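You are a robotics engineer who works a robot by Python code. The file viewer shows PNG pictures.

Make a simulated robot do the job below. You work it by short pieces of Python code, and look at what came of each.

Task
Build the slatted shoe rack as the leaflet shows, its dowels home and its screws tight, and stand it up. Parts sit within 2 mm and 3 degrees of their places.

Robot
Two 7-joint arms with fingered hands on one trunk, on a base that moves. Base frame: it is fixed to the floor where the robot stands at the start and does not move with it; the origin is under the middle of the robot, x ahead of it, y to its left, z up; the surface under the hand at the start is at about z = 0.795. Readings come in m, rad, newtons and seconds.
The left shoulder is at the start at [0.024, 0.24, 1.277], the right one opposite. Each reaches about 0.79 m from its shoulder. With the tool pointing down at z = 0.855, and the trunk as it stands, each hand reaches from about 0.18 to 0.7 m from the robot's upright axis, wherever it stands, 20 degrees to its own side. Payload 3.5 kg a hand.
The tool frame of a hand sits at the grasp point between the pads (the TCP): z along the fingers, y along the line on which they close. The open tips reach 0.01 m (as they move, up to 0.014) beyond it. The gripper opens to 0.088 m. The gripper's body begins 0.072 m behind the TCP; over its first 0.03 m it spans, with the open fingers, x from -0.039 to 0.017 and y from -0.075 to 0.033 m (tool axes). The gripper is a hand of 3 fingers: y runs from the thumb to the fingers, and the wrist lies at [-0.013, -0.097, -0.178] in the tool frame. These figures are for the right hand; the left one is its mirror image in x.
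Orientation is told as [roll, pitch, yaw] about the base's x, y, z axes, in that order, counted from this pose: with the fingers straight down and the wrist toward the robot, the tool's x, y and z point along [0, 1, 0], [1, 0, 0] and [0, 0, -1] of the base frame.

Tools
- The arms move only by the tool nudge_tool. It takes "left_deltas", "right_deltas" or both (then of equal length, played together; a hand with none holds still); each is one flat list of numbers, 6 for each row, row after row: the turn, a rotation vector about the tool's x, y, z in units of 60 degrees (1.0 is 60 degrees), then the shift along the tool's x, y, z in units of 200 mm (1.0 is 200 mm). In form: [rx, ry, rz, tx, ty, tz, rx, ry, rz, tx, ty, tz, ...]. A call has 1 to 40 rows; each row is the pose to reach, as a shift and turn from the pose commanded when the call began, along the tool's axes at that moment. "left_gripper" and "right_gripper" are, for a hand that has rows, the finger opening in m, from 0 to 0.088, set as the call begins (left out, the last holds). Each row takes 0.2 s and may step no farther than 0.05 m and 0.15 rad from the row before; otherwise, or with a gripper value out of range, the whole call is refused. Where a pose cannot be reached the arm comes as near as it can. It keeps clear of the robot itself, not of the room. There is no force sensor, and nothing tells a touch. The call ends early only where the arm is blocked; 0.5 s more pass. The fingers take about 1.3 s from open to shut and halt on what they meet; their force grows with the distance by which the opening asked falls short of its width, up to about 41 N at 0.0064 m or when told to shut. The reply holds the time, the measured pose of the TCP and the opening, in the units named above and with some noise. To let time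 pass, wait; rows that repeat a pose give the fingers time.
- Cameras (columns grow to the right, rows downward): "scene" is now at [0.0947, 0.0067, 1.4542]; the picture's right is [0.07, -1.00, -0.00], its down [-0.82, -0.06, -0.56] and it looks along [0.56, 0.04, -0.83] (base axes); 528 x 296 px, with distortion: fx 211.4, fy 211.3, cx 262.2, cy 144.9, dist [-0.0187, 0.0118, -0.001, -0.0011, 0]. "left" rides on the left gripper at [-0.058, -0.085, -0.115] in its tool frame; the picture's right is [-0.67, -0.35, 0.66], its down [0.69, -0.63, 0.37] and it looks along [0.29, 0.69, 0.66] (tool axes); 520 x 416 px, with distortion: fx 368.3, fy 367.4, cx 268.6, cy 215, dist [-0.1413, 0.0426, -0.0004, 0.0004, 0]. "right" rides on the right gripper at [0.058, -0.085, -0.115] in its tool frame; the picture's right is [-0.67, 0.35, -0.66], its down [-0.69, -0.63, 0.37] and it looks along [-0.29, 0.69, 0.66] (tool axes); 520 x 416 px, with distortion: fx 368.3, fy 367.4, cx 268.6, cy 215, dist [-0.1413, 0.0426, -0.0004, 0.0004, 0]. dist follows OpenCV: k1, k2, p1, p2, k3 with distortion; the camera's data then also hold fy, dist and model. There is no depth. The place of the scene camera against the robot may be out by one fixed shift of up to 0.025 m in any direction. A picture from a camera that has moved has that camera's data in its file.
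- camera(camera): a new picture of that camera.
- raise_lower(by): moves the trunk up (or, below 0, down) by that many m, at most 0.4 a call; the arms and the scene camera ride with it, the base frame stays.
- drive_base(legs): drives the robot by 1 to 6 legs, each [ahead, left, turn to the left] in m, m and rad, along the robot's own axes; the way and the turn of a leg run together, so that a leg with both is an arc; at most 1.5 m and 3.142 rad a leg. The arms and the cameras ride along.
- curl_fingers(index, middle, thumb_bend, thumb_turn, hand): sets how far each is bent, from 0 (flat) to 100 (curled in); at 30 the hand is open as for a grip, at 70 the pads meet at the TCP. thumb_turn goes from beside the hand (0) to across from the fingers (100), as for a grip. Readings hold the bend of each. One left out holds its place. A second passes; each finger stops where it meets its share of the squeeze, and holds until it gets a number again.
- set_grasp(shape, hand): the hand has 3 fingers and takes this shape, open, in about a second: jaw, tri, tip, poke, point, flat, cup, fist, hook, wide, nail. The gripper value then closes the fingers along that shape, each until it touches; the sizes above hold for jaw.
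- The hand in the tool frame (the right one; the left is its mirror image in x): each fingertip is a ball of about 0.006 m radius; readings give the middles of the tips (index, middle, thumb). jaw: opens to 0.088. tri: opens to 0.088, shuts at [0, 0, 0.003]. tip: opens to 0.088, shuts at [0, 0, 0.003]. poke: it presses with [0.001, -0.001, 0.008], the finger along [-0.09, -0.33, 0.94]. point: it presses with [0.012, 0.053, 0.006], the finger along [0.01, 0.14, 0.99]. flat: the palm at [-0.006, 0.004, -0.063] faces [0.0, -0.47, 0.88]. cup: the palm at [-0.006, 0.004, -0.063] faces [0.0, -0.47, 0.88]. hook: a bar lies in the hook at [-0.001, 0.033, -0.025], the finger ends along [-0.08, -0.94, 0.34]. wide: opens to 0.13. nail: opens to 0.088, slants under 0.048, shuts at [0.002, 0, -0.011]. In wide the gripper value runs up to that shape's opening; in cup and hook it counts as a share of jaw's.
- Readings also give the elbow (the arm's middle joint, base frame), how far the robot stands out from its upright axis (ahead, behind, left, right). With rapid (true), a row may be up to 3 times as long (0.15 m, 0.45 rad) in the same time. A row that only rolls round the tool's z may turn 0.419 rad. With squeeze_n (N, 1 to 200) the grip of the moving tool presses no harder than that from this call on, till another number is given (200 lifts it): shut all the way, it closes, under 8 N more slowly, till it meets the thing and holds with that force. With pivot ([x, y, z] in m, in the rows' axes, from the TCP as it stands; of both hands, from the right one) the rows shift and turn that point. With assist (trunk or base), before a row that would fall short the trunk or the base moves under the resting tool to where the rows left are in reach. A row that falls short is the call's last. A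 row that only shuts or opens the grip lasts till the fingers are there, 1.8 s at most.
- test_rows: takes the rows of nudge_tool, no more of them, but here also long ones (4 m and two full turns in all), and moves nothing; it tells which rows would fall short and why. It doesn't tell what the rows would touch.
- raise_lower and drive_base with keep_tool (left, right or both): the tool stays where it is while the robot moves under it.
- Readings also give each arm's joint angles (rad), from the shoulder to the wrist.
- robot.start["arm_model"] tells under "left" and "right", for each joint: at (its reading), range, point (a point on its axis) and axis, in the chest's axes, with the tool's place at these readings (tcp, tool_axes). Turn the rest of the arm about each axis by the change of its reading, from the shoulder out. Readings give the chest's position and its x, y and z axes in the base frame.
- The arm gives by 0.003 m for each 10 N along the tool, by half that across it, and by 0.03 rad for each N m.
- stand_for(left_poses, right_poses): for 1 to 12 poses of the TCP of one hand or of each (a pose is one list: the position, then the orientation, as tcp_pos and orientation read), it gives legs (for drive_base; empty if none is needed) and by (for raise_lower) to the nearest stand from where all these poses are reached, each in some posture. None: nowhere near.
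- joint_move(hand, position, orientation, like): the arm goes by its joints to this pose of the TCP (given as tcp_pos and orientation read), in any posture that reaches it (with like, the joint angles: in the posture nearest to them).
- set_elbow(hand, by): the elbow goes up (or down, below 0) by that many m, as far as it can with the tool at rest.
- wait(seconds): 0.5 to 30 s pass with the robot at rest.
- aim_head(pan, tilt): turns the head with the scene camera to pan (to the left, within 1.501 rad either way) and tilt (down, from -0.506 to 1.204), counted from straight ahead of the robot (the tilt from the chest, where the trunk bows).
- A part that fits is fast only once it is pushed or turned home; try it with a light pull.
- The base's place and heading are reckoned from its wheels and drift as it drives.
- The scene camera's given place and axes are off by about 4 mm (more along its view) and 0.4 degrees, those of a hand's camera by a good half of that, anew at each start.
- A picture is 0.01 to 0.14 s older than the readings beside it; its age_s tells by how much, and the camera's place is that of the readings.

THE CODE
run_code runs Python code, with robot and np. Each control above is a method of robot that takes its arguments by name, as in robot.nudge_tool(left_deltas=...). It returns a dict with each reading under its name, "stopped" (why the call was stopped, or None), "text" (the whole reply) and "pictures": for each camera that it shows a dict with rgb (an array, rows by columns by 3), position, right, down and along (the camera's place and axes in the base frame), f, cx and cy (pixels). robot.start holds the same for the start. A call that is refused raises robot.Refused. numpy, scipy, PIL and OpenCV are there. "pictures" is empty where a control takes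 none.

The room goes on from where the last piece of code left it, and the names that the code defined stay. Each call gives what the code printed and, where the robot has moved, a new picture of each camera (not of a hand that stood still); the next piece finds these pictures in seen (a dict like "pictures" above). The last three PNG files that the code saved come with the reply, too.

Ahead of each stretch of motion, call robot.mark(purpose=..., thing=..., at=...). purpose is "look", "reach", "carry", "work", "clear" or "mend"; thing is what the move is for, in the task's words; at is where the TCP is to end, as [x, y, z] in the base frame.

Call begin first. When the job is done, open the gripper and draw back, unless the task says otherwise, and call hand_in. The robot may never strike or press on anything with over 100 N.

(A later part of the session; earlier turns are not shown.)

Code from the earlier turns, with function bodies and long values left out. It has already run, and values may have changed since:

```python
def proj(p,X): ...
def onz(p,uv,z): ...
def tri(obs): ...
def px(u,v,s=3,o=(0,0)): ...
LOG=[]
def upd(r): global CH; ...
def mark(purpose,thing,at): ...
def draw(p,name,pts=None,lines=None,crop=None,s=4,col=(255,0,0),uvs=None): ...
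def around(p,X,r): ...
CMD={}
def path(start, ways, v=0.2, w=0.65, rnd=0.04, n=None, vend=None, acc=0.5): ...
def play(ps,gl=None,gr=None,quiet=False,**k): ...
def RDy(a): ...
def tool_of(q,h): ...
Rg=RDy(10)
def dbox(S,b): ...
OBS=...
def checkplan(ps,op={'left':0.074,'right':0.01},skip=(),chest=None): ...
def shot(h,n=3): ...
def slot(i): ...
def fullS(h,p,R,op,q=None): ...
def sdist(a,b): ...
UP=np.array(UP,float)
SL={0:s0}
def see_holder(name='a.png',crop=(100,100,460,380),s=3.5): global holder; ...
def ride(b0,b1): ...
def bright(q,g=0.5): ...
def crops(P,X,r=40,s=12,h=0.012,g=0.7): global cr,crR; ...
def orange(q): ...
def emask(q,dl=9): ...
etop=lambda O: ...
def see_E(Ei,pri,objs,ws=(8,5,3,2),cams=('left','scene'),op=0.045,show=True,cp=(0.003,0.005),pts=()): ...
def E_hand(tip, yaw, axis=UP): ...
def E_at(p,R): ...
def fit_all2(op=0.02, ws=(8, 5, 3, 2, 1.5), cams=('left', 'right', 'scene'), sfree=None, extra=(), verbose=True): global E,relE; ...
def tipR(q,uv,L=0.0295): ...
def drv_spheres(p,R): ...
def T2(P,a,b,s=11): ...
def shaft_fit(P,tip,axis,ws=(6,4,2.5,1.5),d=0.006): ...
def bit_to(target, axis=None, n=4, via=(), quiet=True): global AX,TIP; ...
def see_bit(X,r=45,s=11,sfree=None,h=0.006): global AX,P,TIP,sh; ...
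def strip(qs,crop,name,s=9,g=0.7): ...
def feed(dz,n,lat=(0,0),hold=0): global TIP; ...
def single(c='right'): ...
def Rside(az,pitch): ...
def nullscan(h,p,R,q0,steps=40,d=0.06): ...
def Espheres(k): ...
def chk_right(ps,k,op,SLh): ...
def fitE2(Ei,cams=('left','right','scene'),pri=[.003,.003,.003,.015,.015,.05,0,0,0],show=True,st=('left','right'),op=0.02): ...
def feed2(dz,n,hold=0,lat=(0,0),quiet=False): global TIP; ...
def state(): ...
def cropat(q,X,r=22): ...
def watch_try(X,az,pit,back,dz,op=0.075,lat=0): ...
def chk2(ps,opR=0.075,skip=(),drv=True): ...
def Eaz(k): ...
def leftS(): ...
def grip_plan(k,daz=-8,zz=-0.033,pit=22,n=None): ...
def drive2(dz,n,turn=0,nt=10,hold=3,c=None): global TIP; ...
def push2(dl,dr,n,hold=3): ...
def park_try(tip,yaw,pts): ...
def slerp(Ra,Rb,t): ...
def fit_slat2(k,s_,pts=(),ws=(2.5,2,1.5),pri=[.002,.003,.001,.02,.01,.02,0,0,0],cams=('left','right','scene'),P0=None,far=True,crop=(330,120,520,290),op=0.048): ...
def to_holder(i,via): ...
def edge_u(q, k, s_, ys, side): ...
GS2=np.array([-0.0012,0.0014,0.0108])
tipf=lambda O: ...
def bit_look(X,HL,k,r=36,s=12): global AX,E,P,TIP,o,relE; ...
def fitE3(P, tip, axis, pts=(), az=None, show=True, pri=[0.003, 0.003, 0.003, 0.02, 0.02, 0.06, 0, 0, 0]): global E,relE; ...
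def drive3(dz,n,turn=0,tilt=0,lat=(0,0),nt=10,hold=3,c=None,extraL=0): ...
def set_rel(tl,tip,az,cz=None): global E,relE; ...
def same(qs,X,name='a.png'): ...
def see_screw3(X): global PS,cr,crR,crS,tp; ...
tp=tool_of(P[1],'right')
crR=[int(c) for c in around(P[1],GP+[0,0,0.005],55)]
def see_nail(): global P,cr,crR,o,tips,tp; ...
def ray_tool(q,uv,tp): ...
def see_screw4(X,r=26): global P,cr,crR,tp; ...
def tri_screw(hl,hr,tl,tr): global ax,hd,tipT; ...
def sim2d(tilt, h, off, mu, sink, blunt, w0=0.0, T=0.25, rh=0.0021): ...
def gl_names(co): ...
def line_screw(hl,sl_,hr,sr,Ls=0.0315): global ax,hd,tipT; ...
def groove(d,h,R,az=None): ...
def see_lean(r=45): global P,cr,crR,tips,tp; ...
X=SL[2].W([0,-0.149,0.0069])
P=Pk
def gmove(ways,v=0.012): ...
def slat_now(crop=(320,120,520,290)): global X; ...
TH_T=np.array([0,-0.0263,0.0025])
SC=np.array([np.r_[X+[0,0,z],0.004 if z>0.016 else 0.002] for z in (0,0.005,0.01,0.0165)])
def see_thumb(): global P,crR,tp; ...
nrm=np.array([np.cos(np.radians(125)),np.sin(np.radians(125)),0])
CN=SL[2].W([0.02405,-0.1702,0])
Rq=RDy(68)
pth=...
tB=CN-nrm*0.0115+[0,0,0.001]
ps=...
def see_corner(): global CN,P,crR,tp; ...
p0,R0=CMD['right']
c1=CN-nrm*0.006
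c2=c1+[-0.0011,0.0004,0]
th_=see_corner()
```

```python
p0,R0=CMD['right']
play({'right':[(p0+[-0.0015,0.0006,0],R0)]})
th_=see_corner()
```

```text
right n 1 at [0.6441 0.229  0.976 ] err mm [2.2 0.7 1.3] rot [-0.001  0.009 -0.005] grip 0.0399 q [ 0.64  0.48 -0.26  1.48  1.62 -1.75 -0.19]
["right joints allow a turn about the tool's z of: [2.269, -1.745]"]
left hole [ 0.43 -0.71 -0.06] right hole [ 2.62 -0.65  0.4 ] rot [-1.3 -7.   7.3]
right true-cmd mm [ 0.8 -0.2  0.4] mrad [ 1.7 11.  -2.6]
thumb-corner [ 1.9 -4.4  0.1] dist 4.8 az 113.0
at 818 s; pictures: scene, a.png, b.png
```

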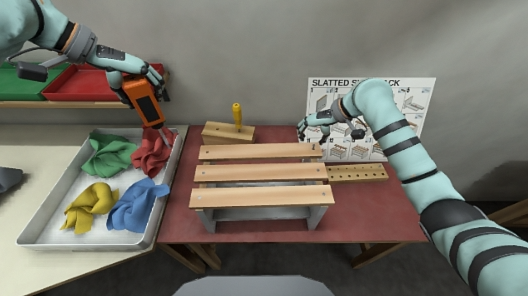

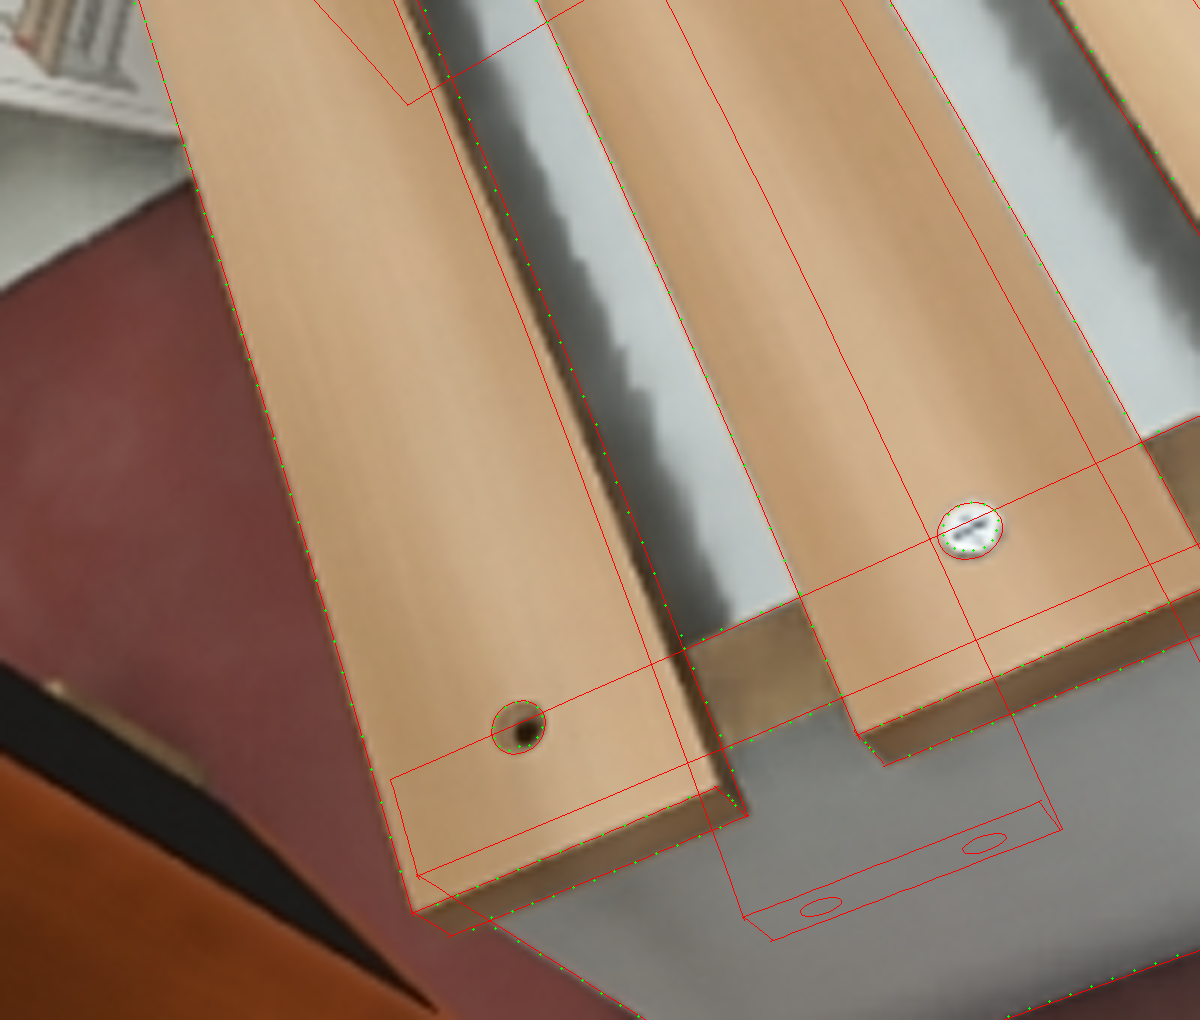

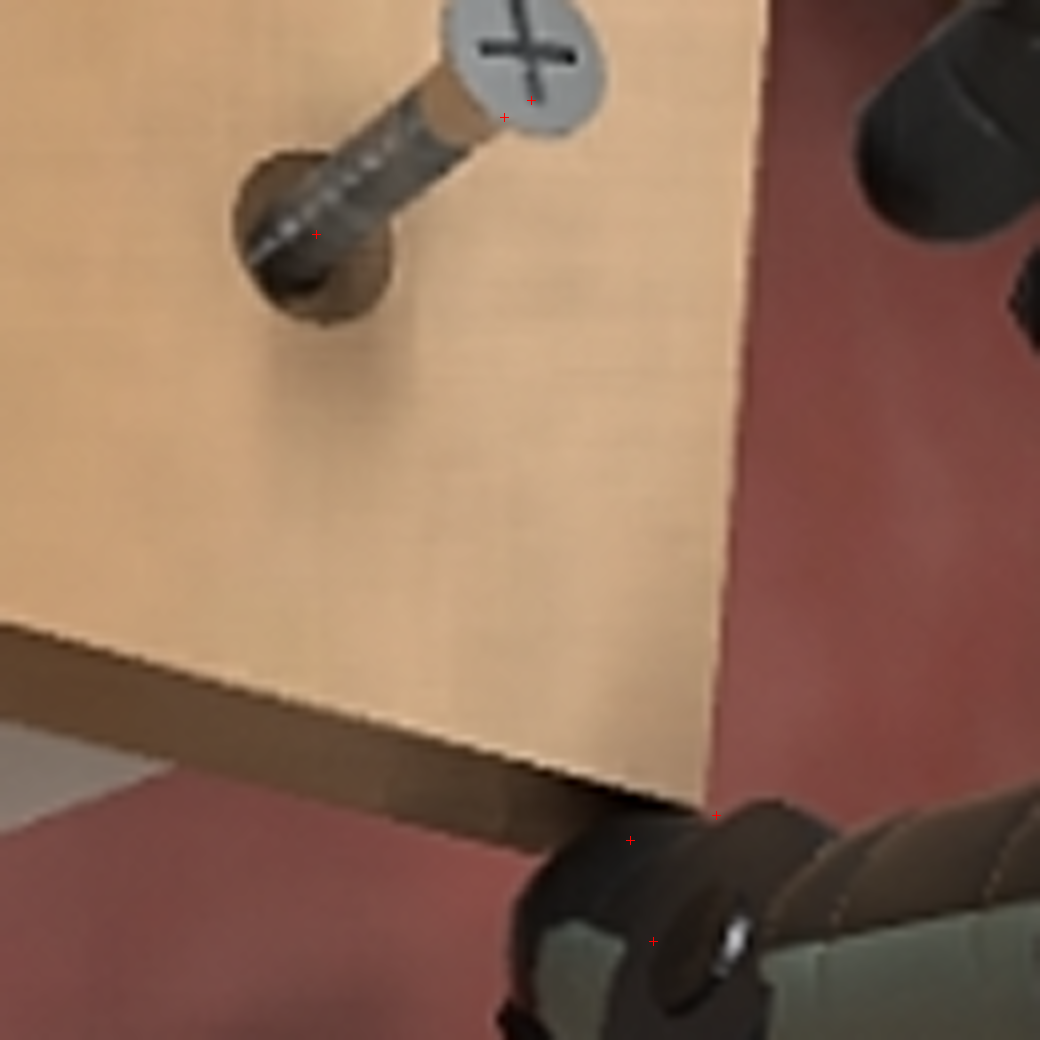

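```python
p0,R0=CMD['right']
play({'right':[(p0+[-0.0015,0.0009,0],R0)]})
th_=see_corner()
```

```text
right n 1 at [0.6417 0.2311 0.976 ] err mm [0.6 2.  0.9] rot [-0.     0.008 -0.   ] grip 0.0402 q [ 0.64  0.48 -0.26  1.49  1.62 -1.75 -0.18]
["right joints allow a turn about the tool's z of: [2.269, -1.745]"]
left hole [ 0.44  0.29 -0.07] right hole [1.16 0.31 0.34] rot [-1.2 -7.1  2.4]
right true-cmd mm [-0.   0.4  0.2] mrad [ 1.7 10.8 -2.7]
thumb-corner [ 1.9 -4.   0.5] dist 4.4 az 116.0
at 819 s; pictures: scene, a.png, b.png
```

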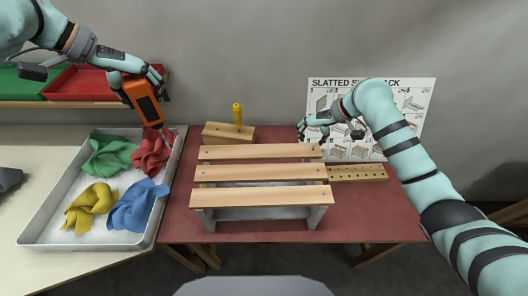

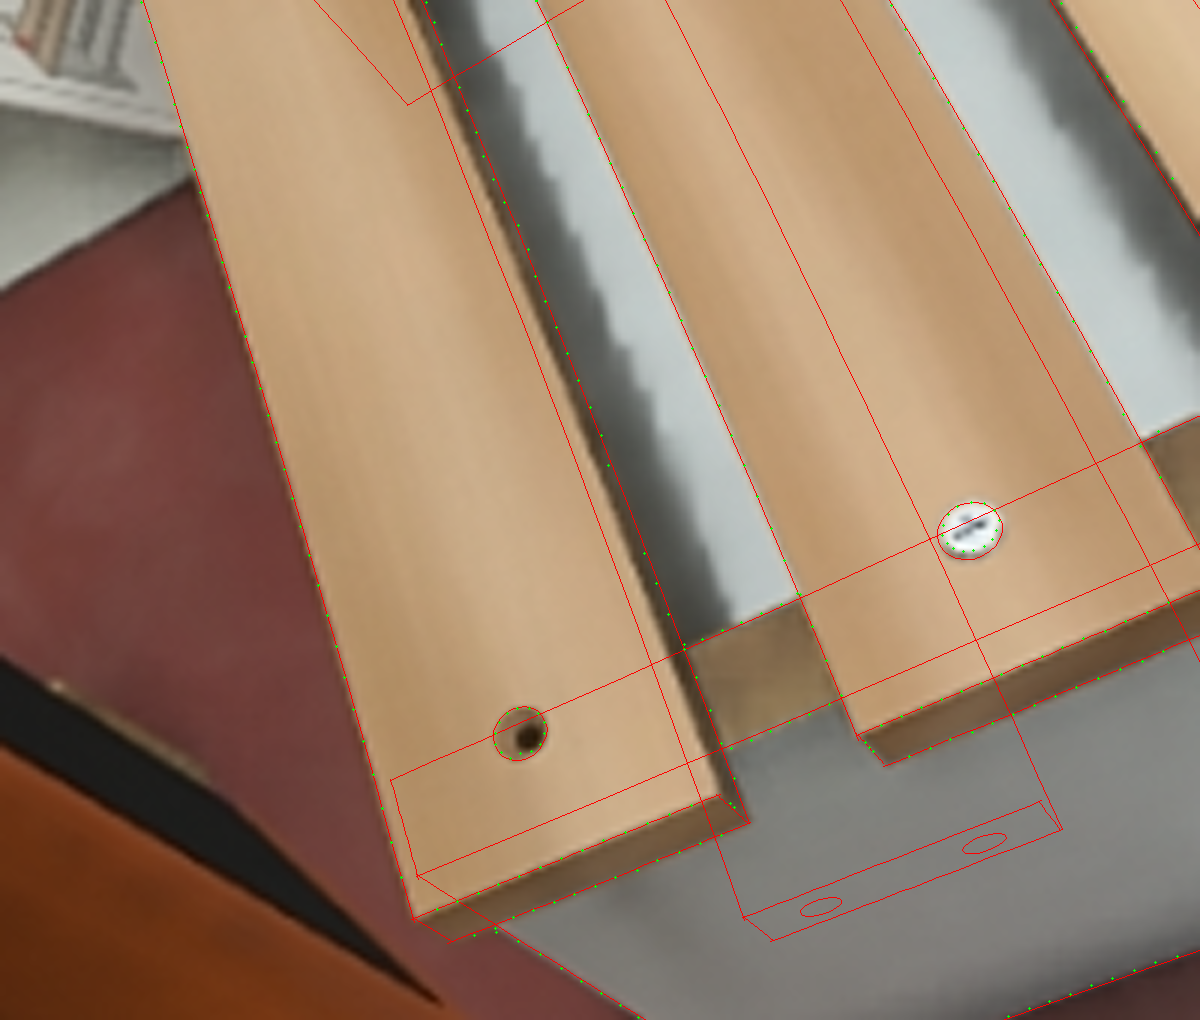

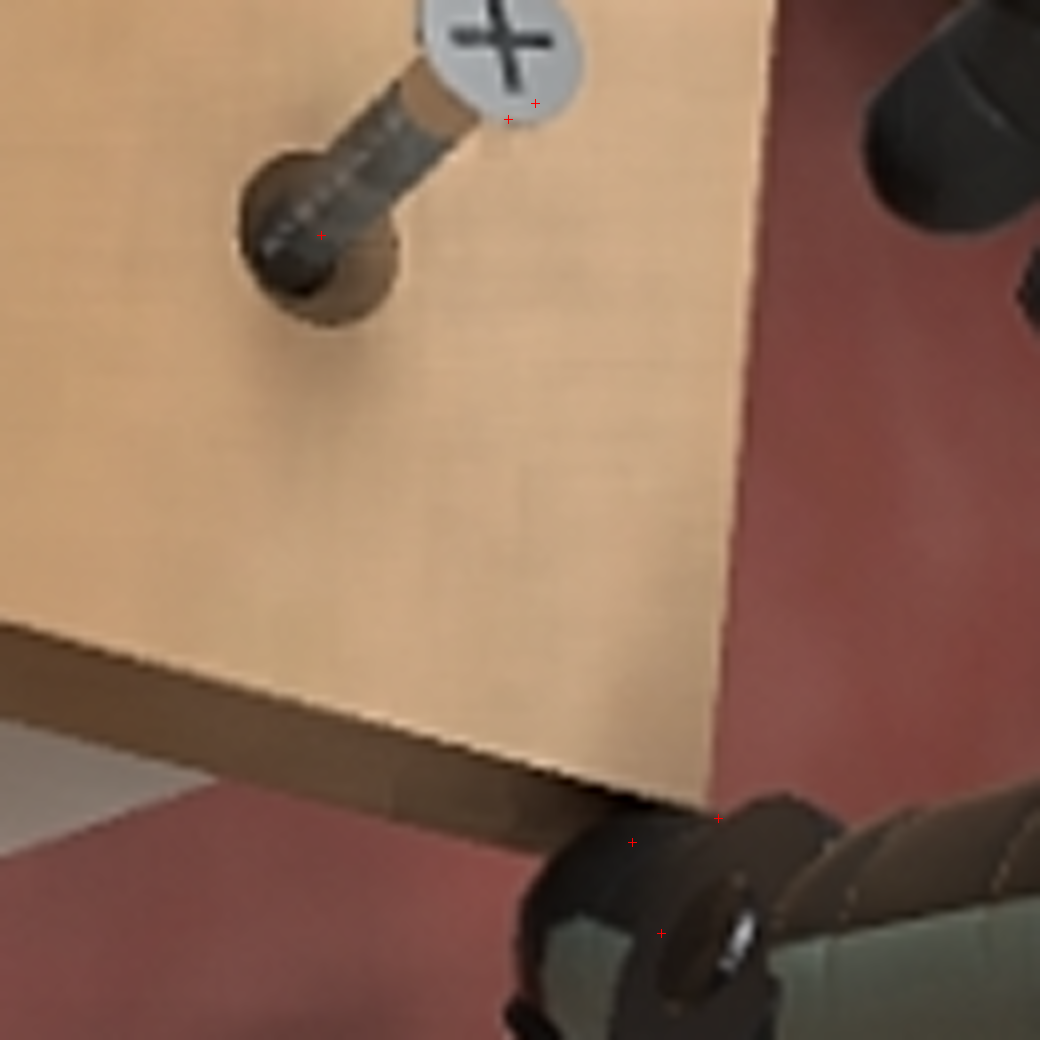

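```python
p0,R0=CMD['right']
play({'right':[(p0+[-0.0009,0.0,0],R0)]})
th_=see_corner()
```

```text
right n 1 at [0.6418 0.231  0.976 ] err mm [1.7 1.6 0.6] rot [-0.001  0.007 -0.004] grip 0.0402 q [ 0.64  0.48 -0.26  1.49  1.62 -1.75 -0.18]
["right joints allow a turn about the tool's z of: [2.269, -2.269]"]
left hole [ 0.43  0.35 -0.05] right hole [1.1  0.37 0.32] rot [-1.  -7.4  2.2]
right true-cmd mm [0.9 0.  0.1] mrad [ 1.8 10.9 -2.5]
thumb-corner [ 2.  -4.   0.6] dist 4.5 az 116.0
at 819 s; pictures: scene, a.png, b.png
```

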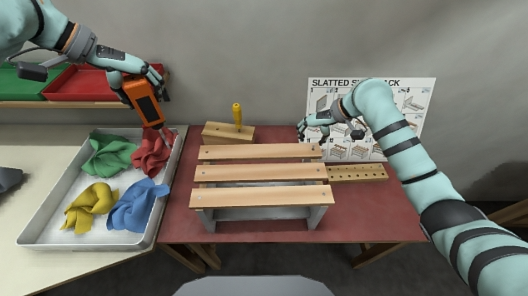

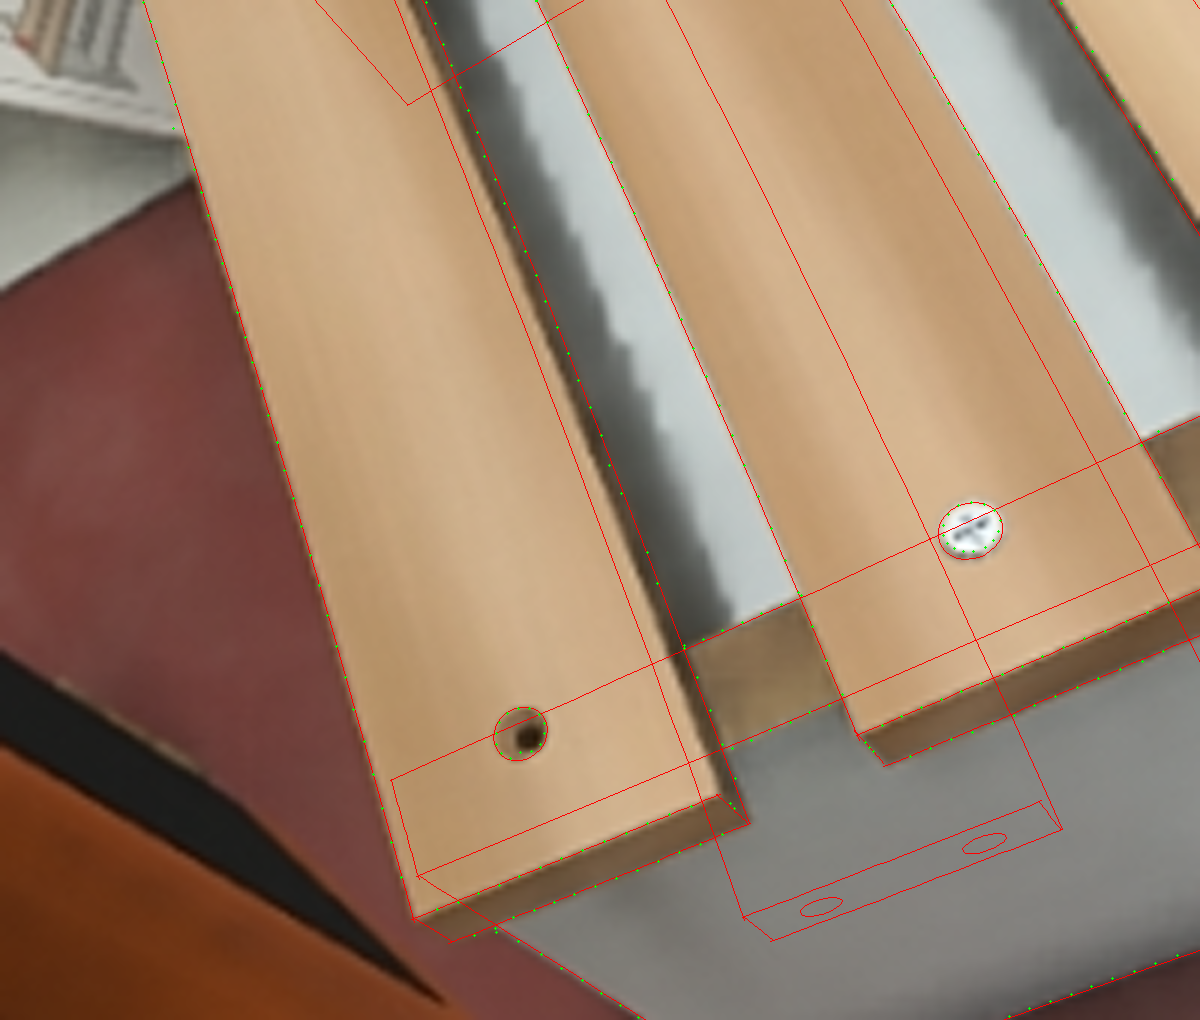

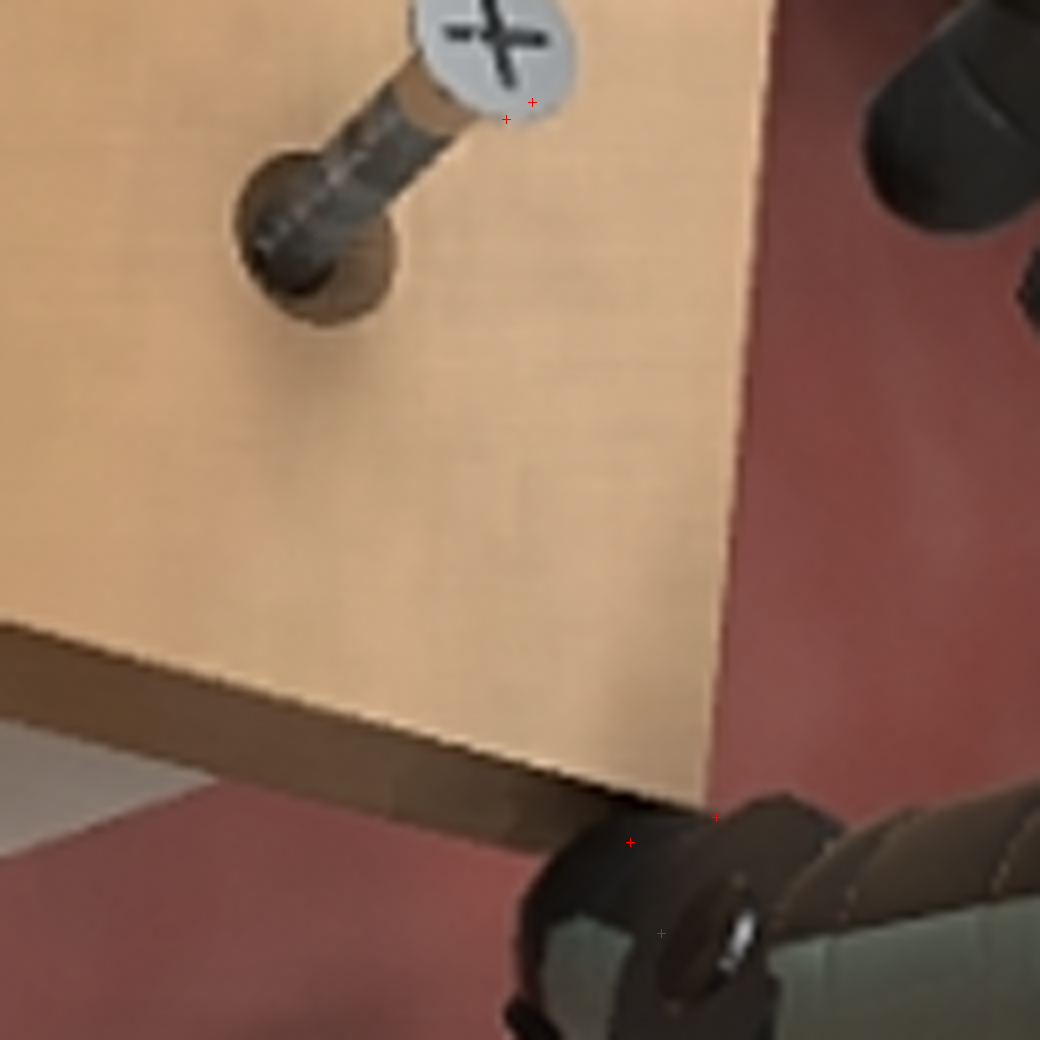

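```python
p0,R0=CMD['right']
play({'right':[(p0+[-0.0006,0.0,0],R0)]})
th_=see_corner()
```

```text
right n 1 at [0.6397 0.2315 0.9759] err mm [-0.7  2.   0.4] rot [-0.001  0.008 -0.002] grip 0.0402 q [ 0.63  0.48 -0.26  1.5   1.62 -1.76 -0.18]
["right joints allow a turn about the tool's z of: [2.269, -3.84]"]
left hole [ 0.38  0.83 -0.04] right hole [0.1  0.82 0.31] rot [-1. -7. -1.]
right true-cmd mm [-1.2  0.7  0.4] mrad [ 1.6 10.1 -2.3]
thumb-corner [ 1.3 -3.7  1. ] dist 3.9 az 109.0
at 820 s; pictures: scene, a.png, b.png
```

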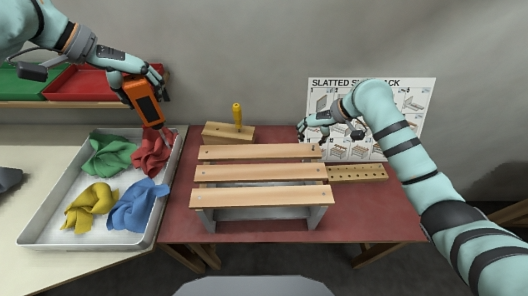

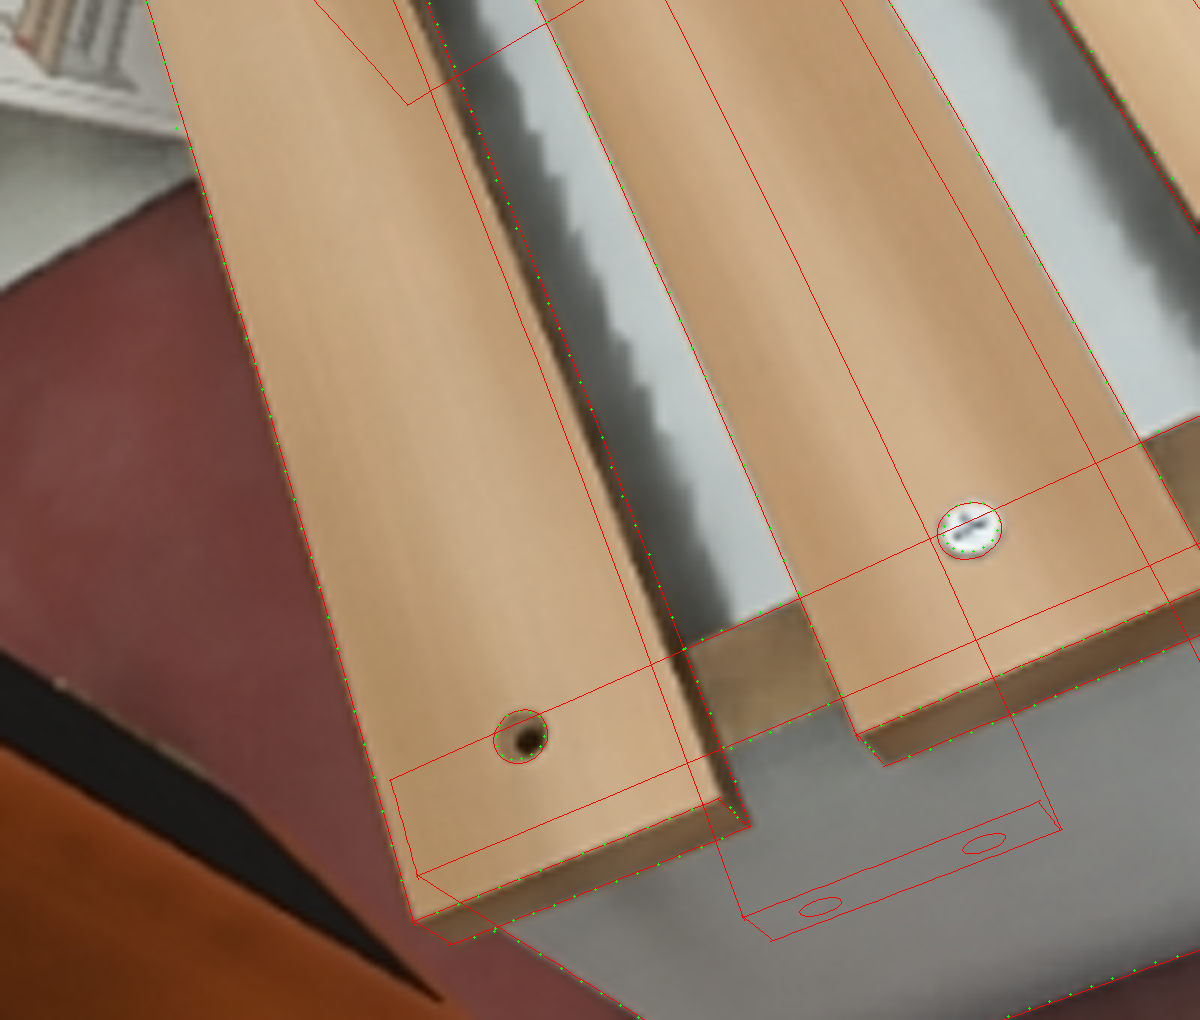

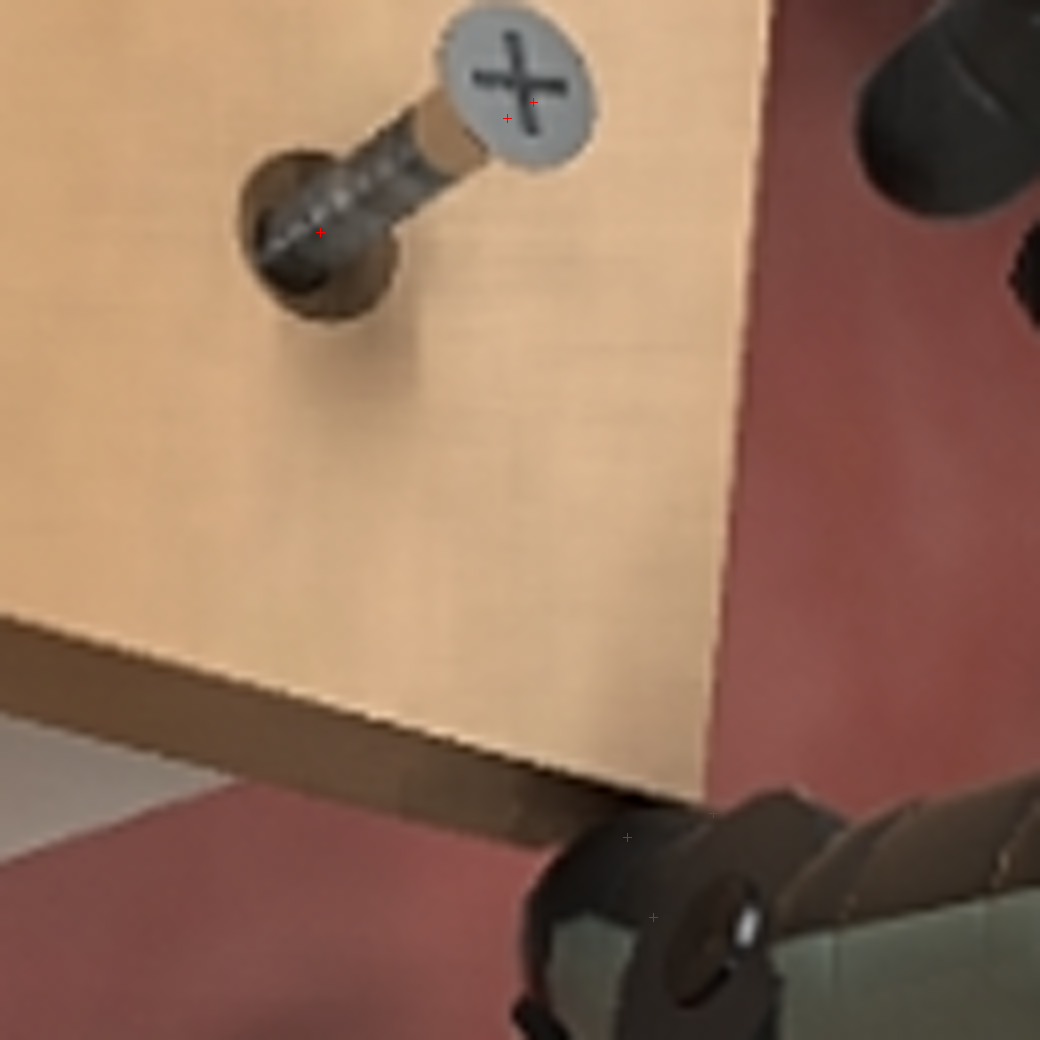

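```python
cr=[int(max(0,c)) for c in around(P[0],X+[0,0,0.012],20)]; draw(P[0],'c.png',crop=cr,s=22,pts=[X,X+[0,0,0.0155],X+[0,0,0.0175]])
p0,R0=CMD['right']
Gs=slot(13)+GS2
pth=path(CMD['right'],[(p0+[0.006,-0.02,0.002],R0),(np.array([0.645,0.10,0.96]),slerp(R0,Rg,0.5)),(Gs+[-0.008,0.012,0.075],Rg),(Gs+[0,0,0.02],Rg)],v=0.2,rnd=0.05)
ps={'right':pth}; checkplan(ps,op={'left':0.04,'right':0.04})
print([int(1e3*dbox(fullS('right',p,R_,0.04),OBS['s2']).min()) for p,R_ in pth])
```

```text
right ik err 0.0002 max dq [0.05 0.03 0.04 0.11 0.07 0.09 0.08] end [ 0.33  0.58  0.08  1.19  1.11 -1.15 -0.11] [(4, 's2'), (16, 'B'), (20, 's2'), (36, 's2'), (59, 's2'), (83, 'le'), (78, 'le'), (74, 'le'), (69, 'le'), (61, 'ho'), (34, 'ho'), (14, 'ho'), (7, 'ho')]
every row is in reach
[3, 14, 16, 28, 50, 78, 109, 142, 167, 179, 183, 186, 187]
at 820 s; pictures: scene, c.png
```

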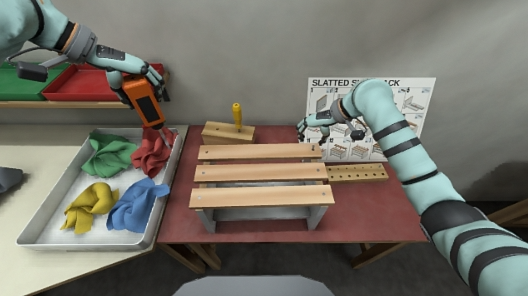

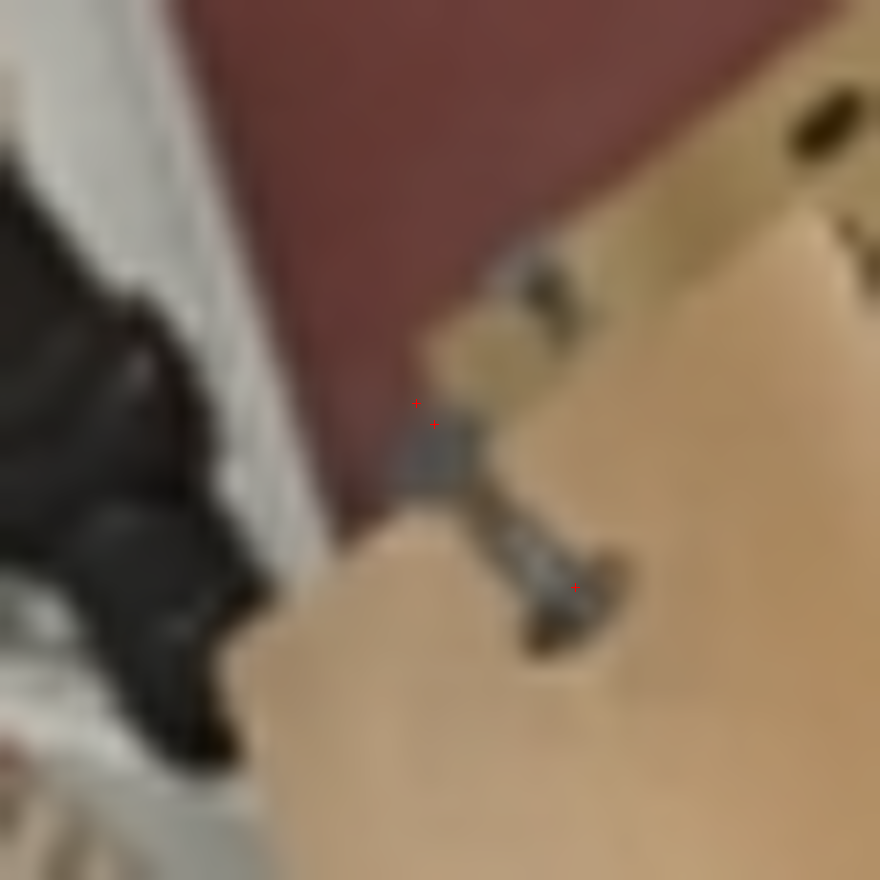

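```python
hR=tri([(P[0],px(437,457,s=22,o=cr[:2])),(P[1],px(520,85,s=8,o=crR[:2]))]); print((hR[0]-X)*1e3,hR[1]); HEADR=hR[0]
mark('reach','screw',Gs)
play(ps)
q=see_holder()
print(slot(13)+GS2, CMD['right'][0])
```

```text
[ 0.6821  2.1185 14.8904] [0.0, 0.0]
right n 13 at [ 0.6425 -0.0443  0.8533] err mm [-1.  -0.4  1. ] rot [-0.004  0.007 -0.001] grip 0.0401 q [ 0.32  0.6   0.07  1.22  1.11 -1.16 -0.09]
["right joints allow a turn about the tool's z of: [2.269, -0.873]"]
holder moved [-0.4 -0.5  0. ]
right true-cmd mm [-3.6 -2.5 -0.6] mrad [-2.  16.1 -0.1]
[ 0.6433 -0.0443  0.8323] [ 0.6399 -0.0464  0.8517]
at 823 s; pictures: scene, right, a.png
```

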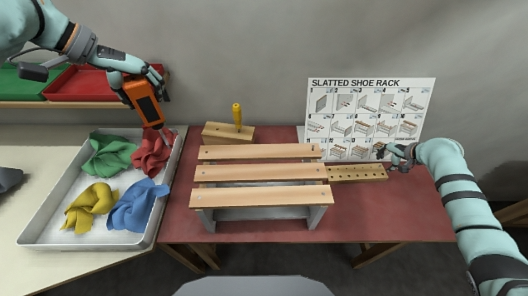

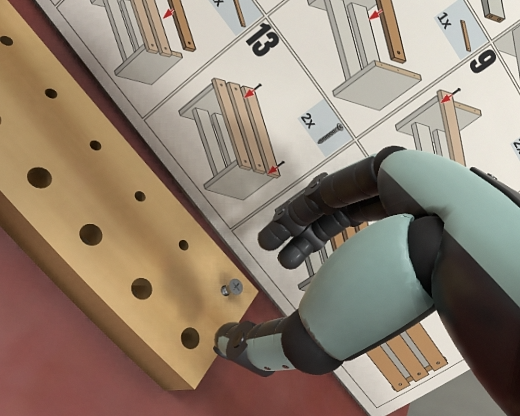

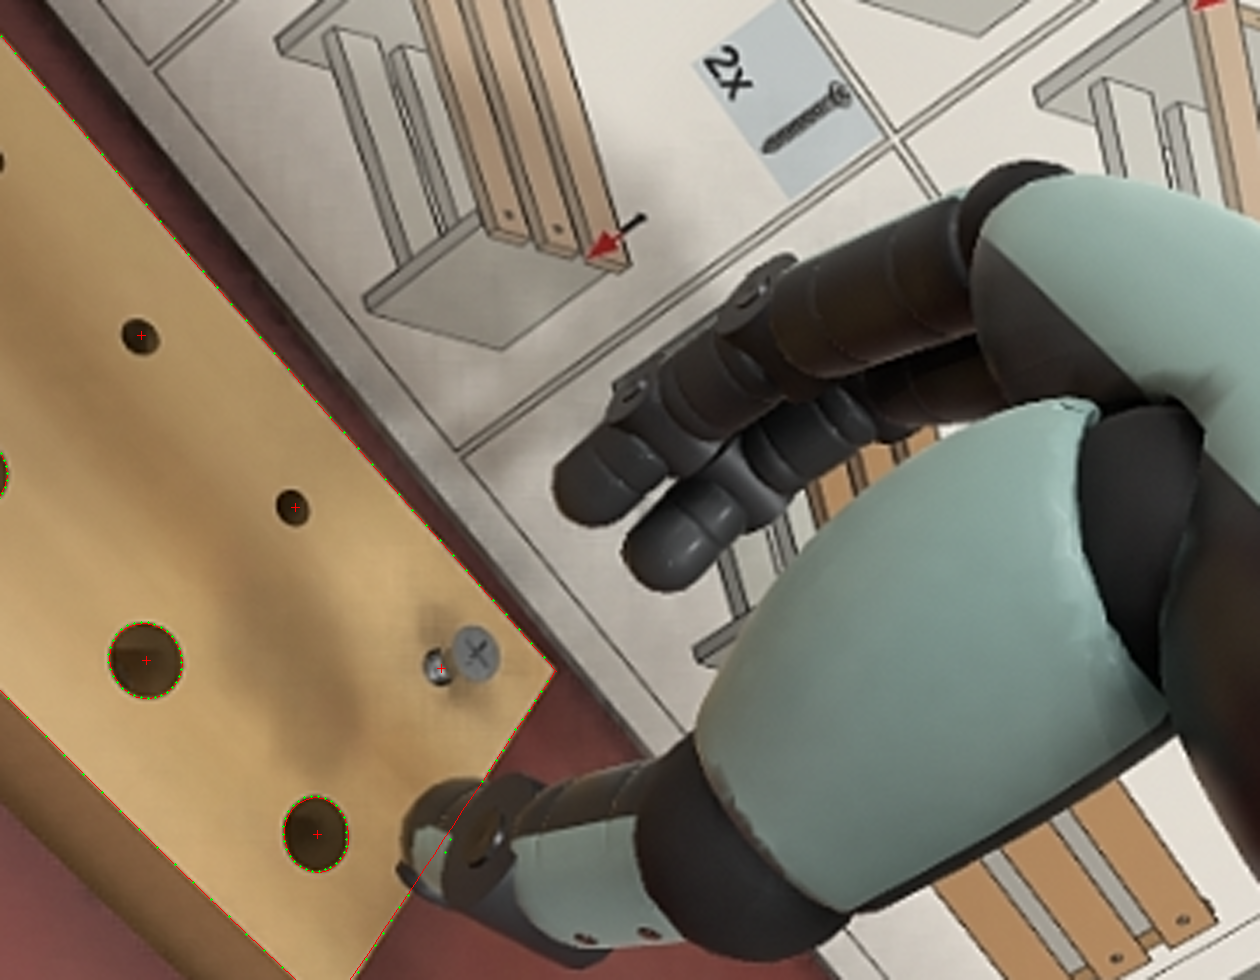

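```python
uv=px(477,652,s=3.5,o=(100,100))
zz=np.linspace(0.004,0.014,21); pp=proj(q,slot(13)+np.outer(zz,UP)); i=np.argmin(np.linalg.norm(pp-uv,axis=1)); print('head height',zz[i],pp[i]-uv)
G=slot(13)+GS2-[0,0,0.0008]
play({'right':path(CMD['right'],[(G+[0,0,0.007],Rg),(G,Rg)],v=0.04,rnd=0.003)},gr=0.017,squeeze_n=4)
q=see_holder(crop=(180,200,380,380),s=6)
print((slot(13)+GS2-CMD['right'][0])*1e3); state()
```

```text
head height 0.0085 [0.2622 0.7287]
right n 6 at [ 0.6462 -0.0413  0.8328] err mm [2.9 3.1 1.3] rot [-0.004  0.004 -0.001] grip 0.0188 q [ 0.35  0.57  0.06  1.13  1.09 -1.09 -0.16]
["right joints allow a turn about the tool's z of: [2.094, -0.698]"]
holder moved [0.2 0.3 0. ]
right true-cmd mm [ 1.1  1.5 -0.2] mrad [-1.4 13.7 -1. ]
[-1.062  -1.1746  0.9785]
left [0.5926 0.6194 1.1649] err [0.7 1.7 2.1] rot [-5.5 -3.3 -1.3] [[-4.3, 21.7, 3.9], [9.5, 20.4, 3.0], [-7.0, -27.0, 3.3]] [55.0, 57.0, 55.0, 96.0]
right [ 0.6462 -0.0413  0.8328] err [1.7 1.6 1.5] rot [-3.8  4.4 -0.8] [[5.2, 13.3, 3.6], [-8.4, 14.8, 3.0], [0.5, -15.2, 1.7]] [64.0, 62.0, 61.0, 100.0]
t 824.6 None
at 825 s; pictures: scene, right, a.png
```

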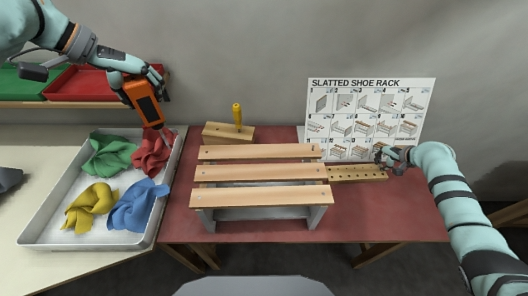

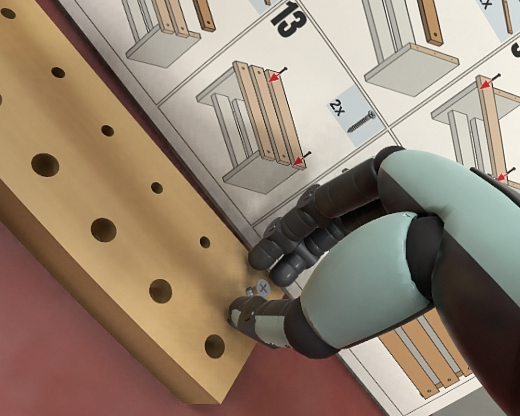

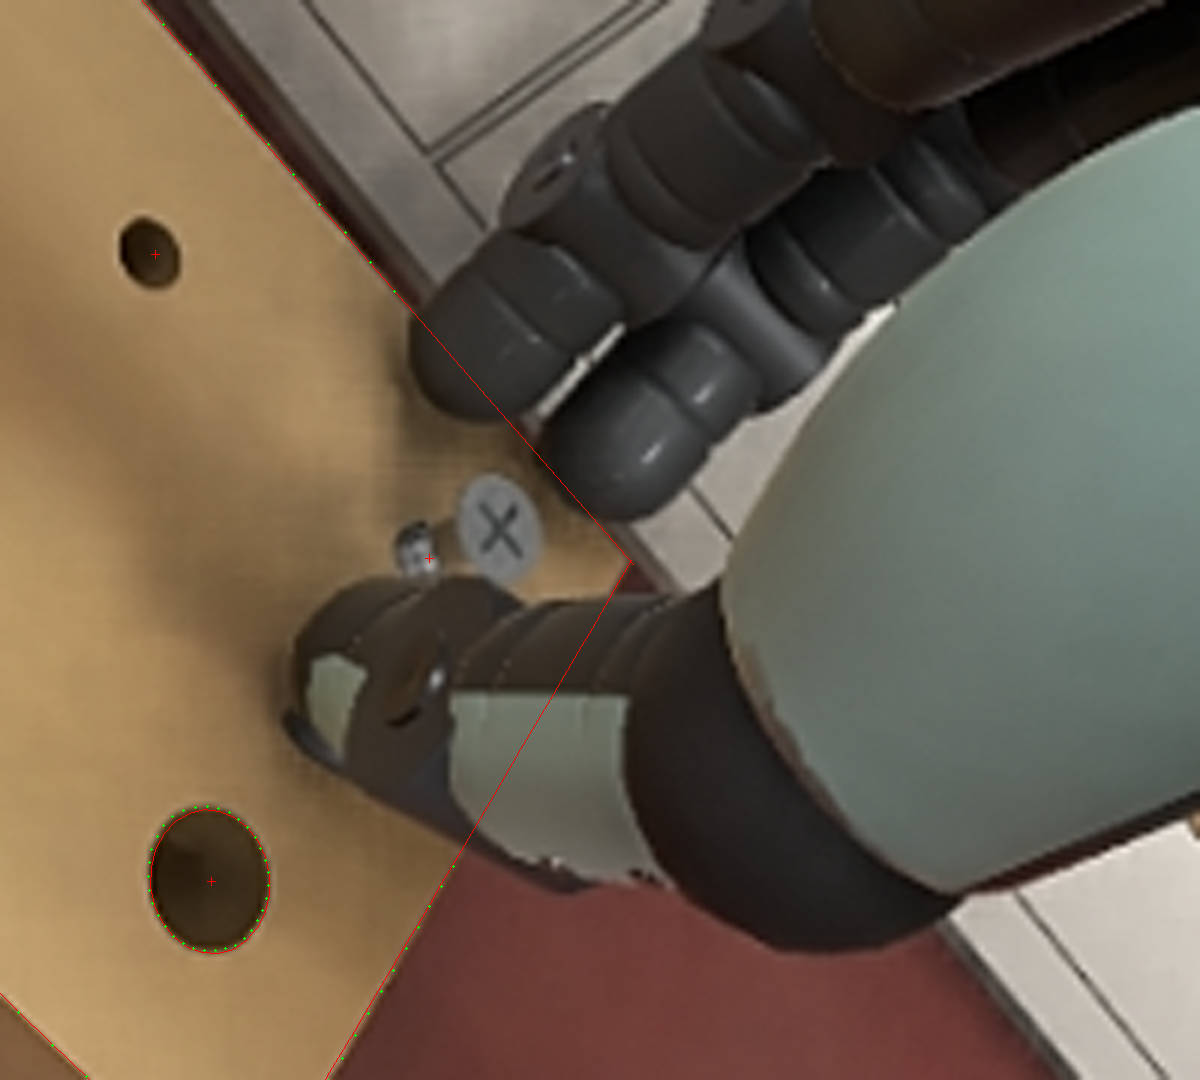

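```python
def head_in_tool(a):
    tq=tool_of(q,'right'); h=np.ravel(onz(q,px(*a,s=6,o=(180,200)),slot(13)[2]+0.0085)); ht=(h-tq[0])@tq[1]; print('head in tool',(ht*1e3).round(1),'head-slot',((h-slot(13))*1e3).round(1)); return ht,tq
ht,tq=head_in_tool((500,528))
_=head_in_tool((498,507))
tp_=np.array([np.mean([l['right_fingertips'][i] for l in LOG if l['right_shape']=='fingers' and l['clock']<700],0) for i in range(3)]); print(tp_*1e3)
Am=2*(tp_[1:,:2]-tp_[0,:2]); bm=(tp_[1:,:2]**2).sum(1)-(tp_[0,:2]**2).sum(); cc_=np.linalg.solve(Am,bm); print(cc_*1e3,np.linalg.norm(cc_-tp_[0,:2])*1e3)
```

```text
head in tool [-2.1 -0.2  1.3] head-slot [-0.   0.5  8.5]
head in tool [-1.2  1.   1.3] head-slot [1.  1.5 8.5]
[[ 5.0176  7.3471  4.3235]
 [-9.5588  6.0059  2.8353]
 [ 0.0471 -7.3     2.6824]]
[-1.7935  1.4915] 8.982152899969256
at 825 s; pictures: none, as the robot has not moved
```

```python
p0,R0=CMD['right']; dv=tq[1]@np.array([ht[0]+0.0018,ht[1]-0.0015,0]); dv[2]=0; print(dv*1e3)
play({'right':[(p0+dv,R0)]})
q=see_holder(crop=(180,200,380,380),s=6)
print((slot(13)+GS2-CMD['right'][0])*1e3)
```

```text
[-1.6623 -0.5836  0.    ]
right n 1 at [ 0.646  -0.0408  0.8327] err mm [3.2 2.7 1.4] rot [-0.004  0.004 -0.001] grip 0.0182 q [ 0.35  0.57  0.06  1.13  1.09 -1.09 -0.15]
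["right joints allow a turn about the tool's z of: [2.094, -0.698]"]
holder moved [ 0.1 -0.5  0. ]
right true-cmd mm [ 0.9  0.2 -0.1] mrad [ 0.2 15.1 -0.8]
[-0.2521 -1.3178  1.1094]
at 825 s; pictures: scene, a.png
```

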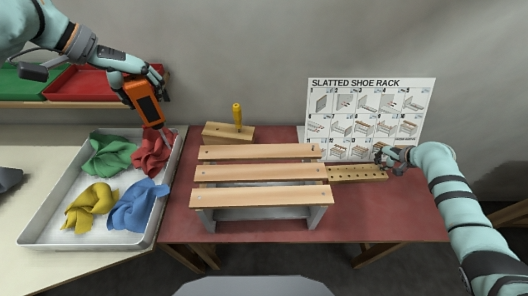

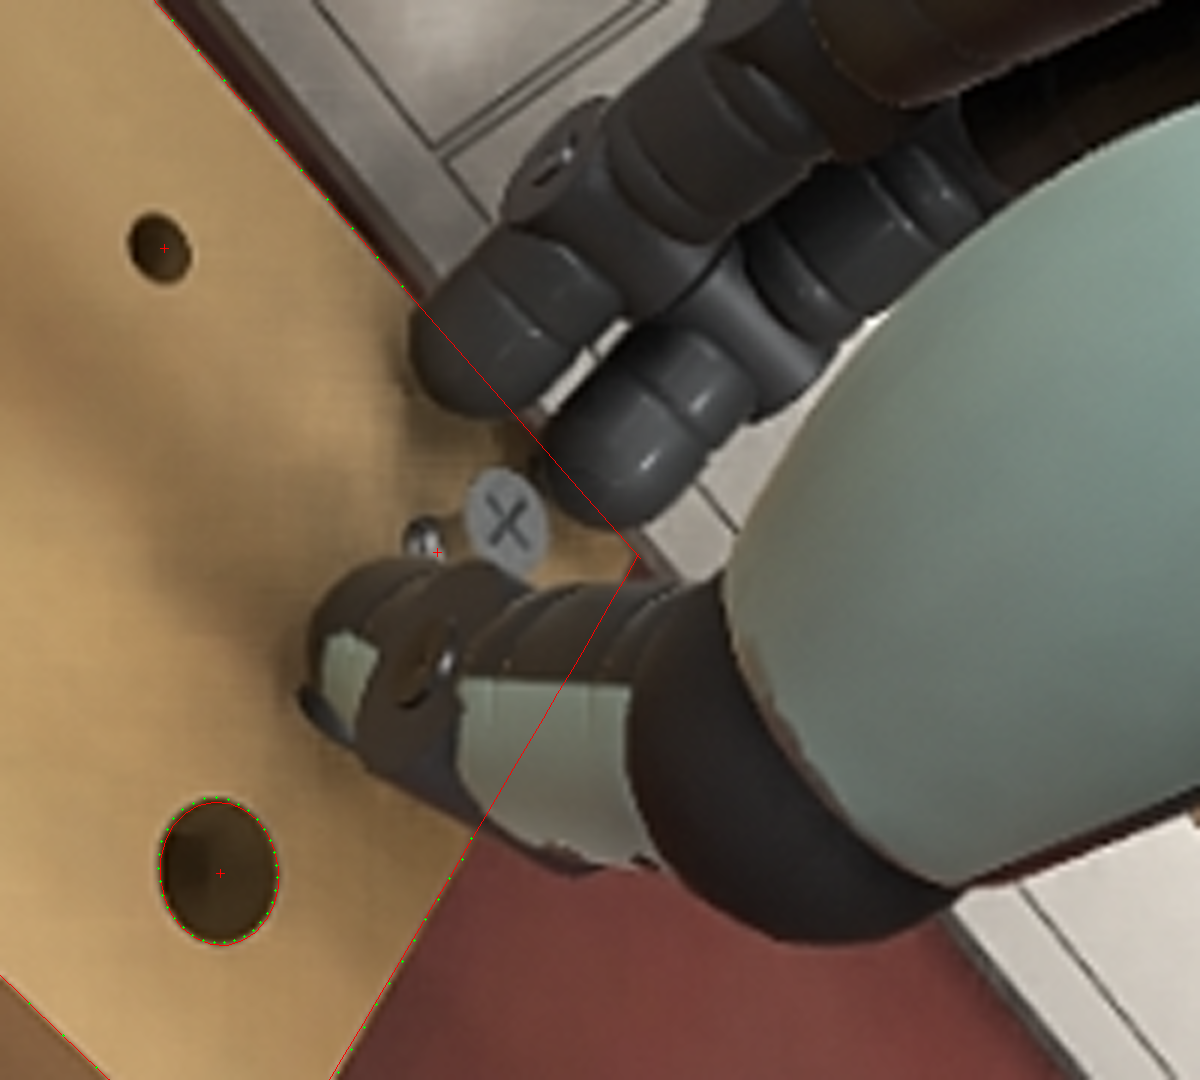

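```python
play({'right':[CMD['right']]},gr=0.0012,squeeze_n=4)
state()
r=upd(robot.curl_fingers(index=70,middle=70,thumb_bend=70,hand='right'))
state()
q=shot('right',2); draw(q,'a.png',crop=(180,200,380,380),s=6)
```

```text
right n 1 at [ 0.6459 -0.0409  0.8322] err mm [2.2 2.4 1. ] rot [-0.004  0.009  0.001] grip 0.0 q [ 0.35  0.57  0.06  1.13  1.09 -1.09 -0.15]
["right joints allow a turn about the tool's z of: [2.094, -0.698]"]
left [0.5931 0.6191 1.1648] err [1.2 1.3 2. ] rot [-5.5 -3.3 -1.3] [[-4.1, 22.7, 3.9], [9.5, 20.4, 3.0], [-7.1, -26.9, 2.8]] [55.0, 57.0, 55.0, 96.0]
right [ 0.6459 -0.0409  0.8322] err [2.2 2.4 1. ] rot [-3.5  8.5  1.2] [[4.8, 0.7, 2.2], [-8.8, 2.4, 3.6], [1.3, -5.0, 0.1]] [71.0, 71.0, 68.0, 100.0]
t 826.8 None
left [0.5926 0.6194 1.1649] err [0.7 1.7 2.1] rot [-6.4 -3.7 -1.3] [[-4.1, 22.7, 3.9], [9.5, 20.4, 3.0], [-7.1, -26.9, 2.8]] [55.0, 57.0, 55.0, 96.0]
right [ 0.6458 -0.0406  0.8332] err [2.1 2.6 2. ] rot [-4.3  7.4 -0.8] [[5.0, 5.9, 4.2], [-8.8, 3.8, 2.8], [0.5, -5.4, 3.1]] [69.0, 70.0, 70.0, 100.0]
t 828.0 None
at 828 s; pictures: scene, right, a.png
```

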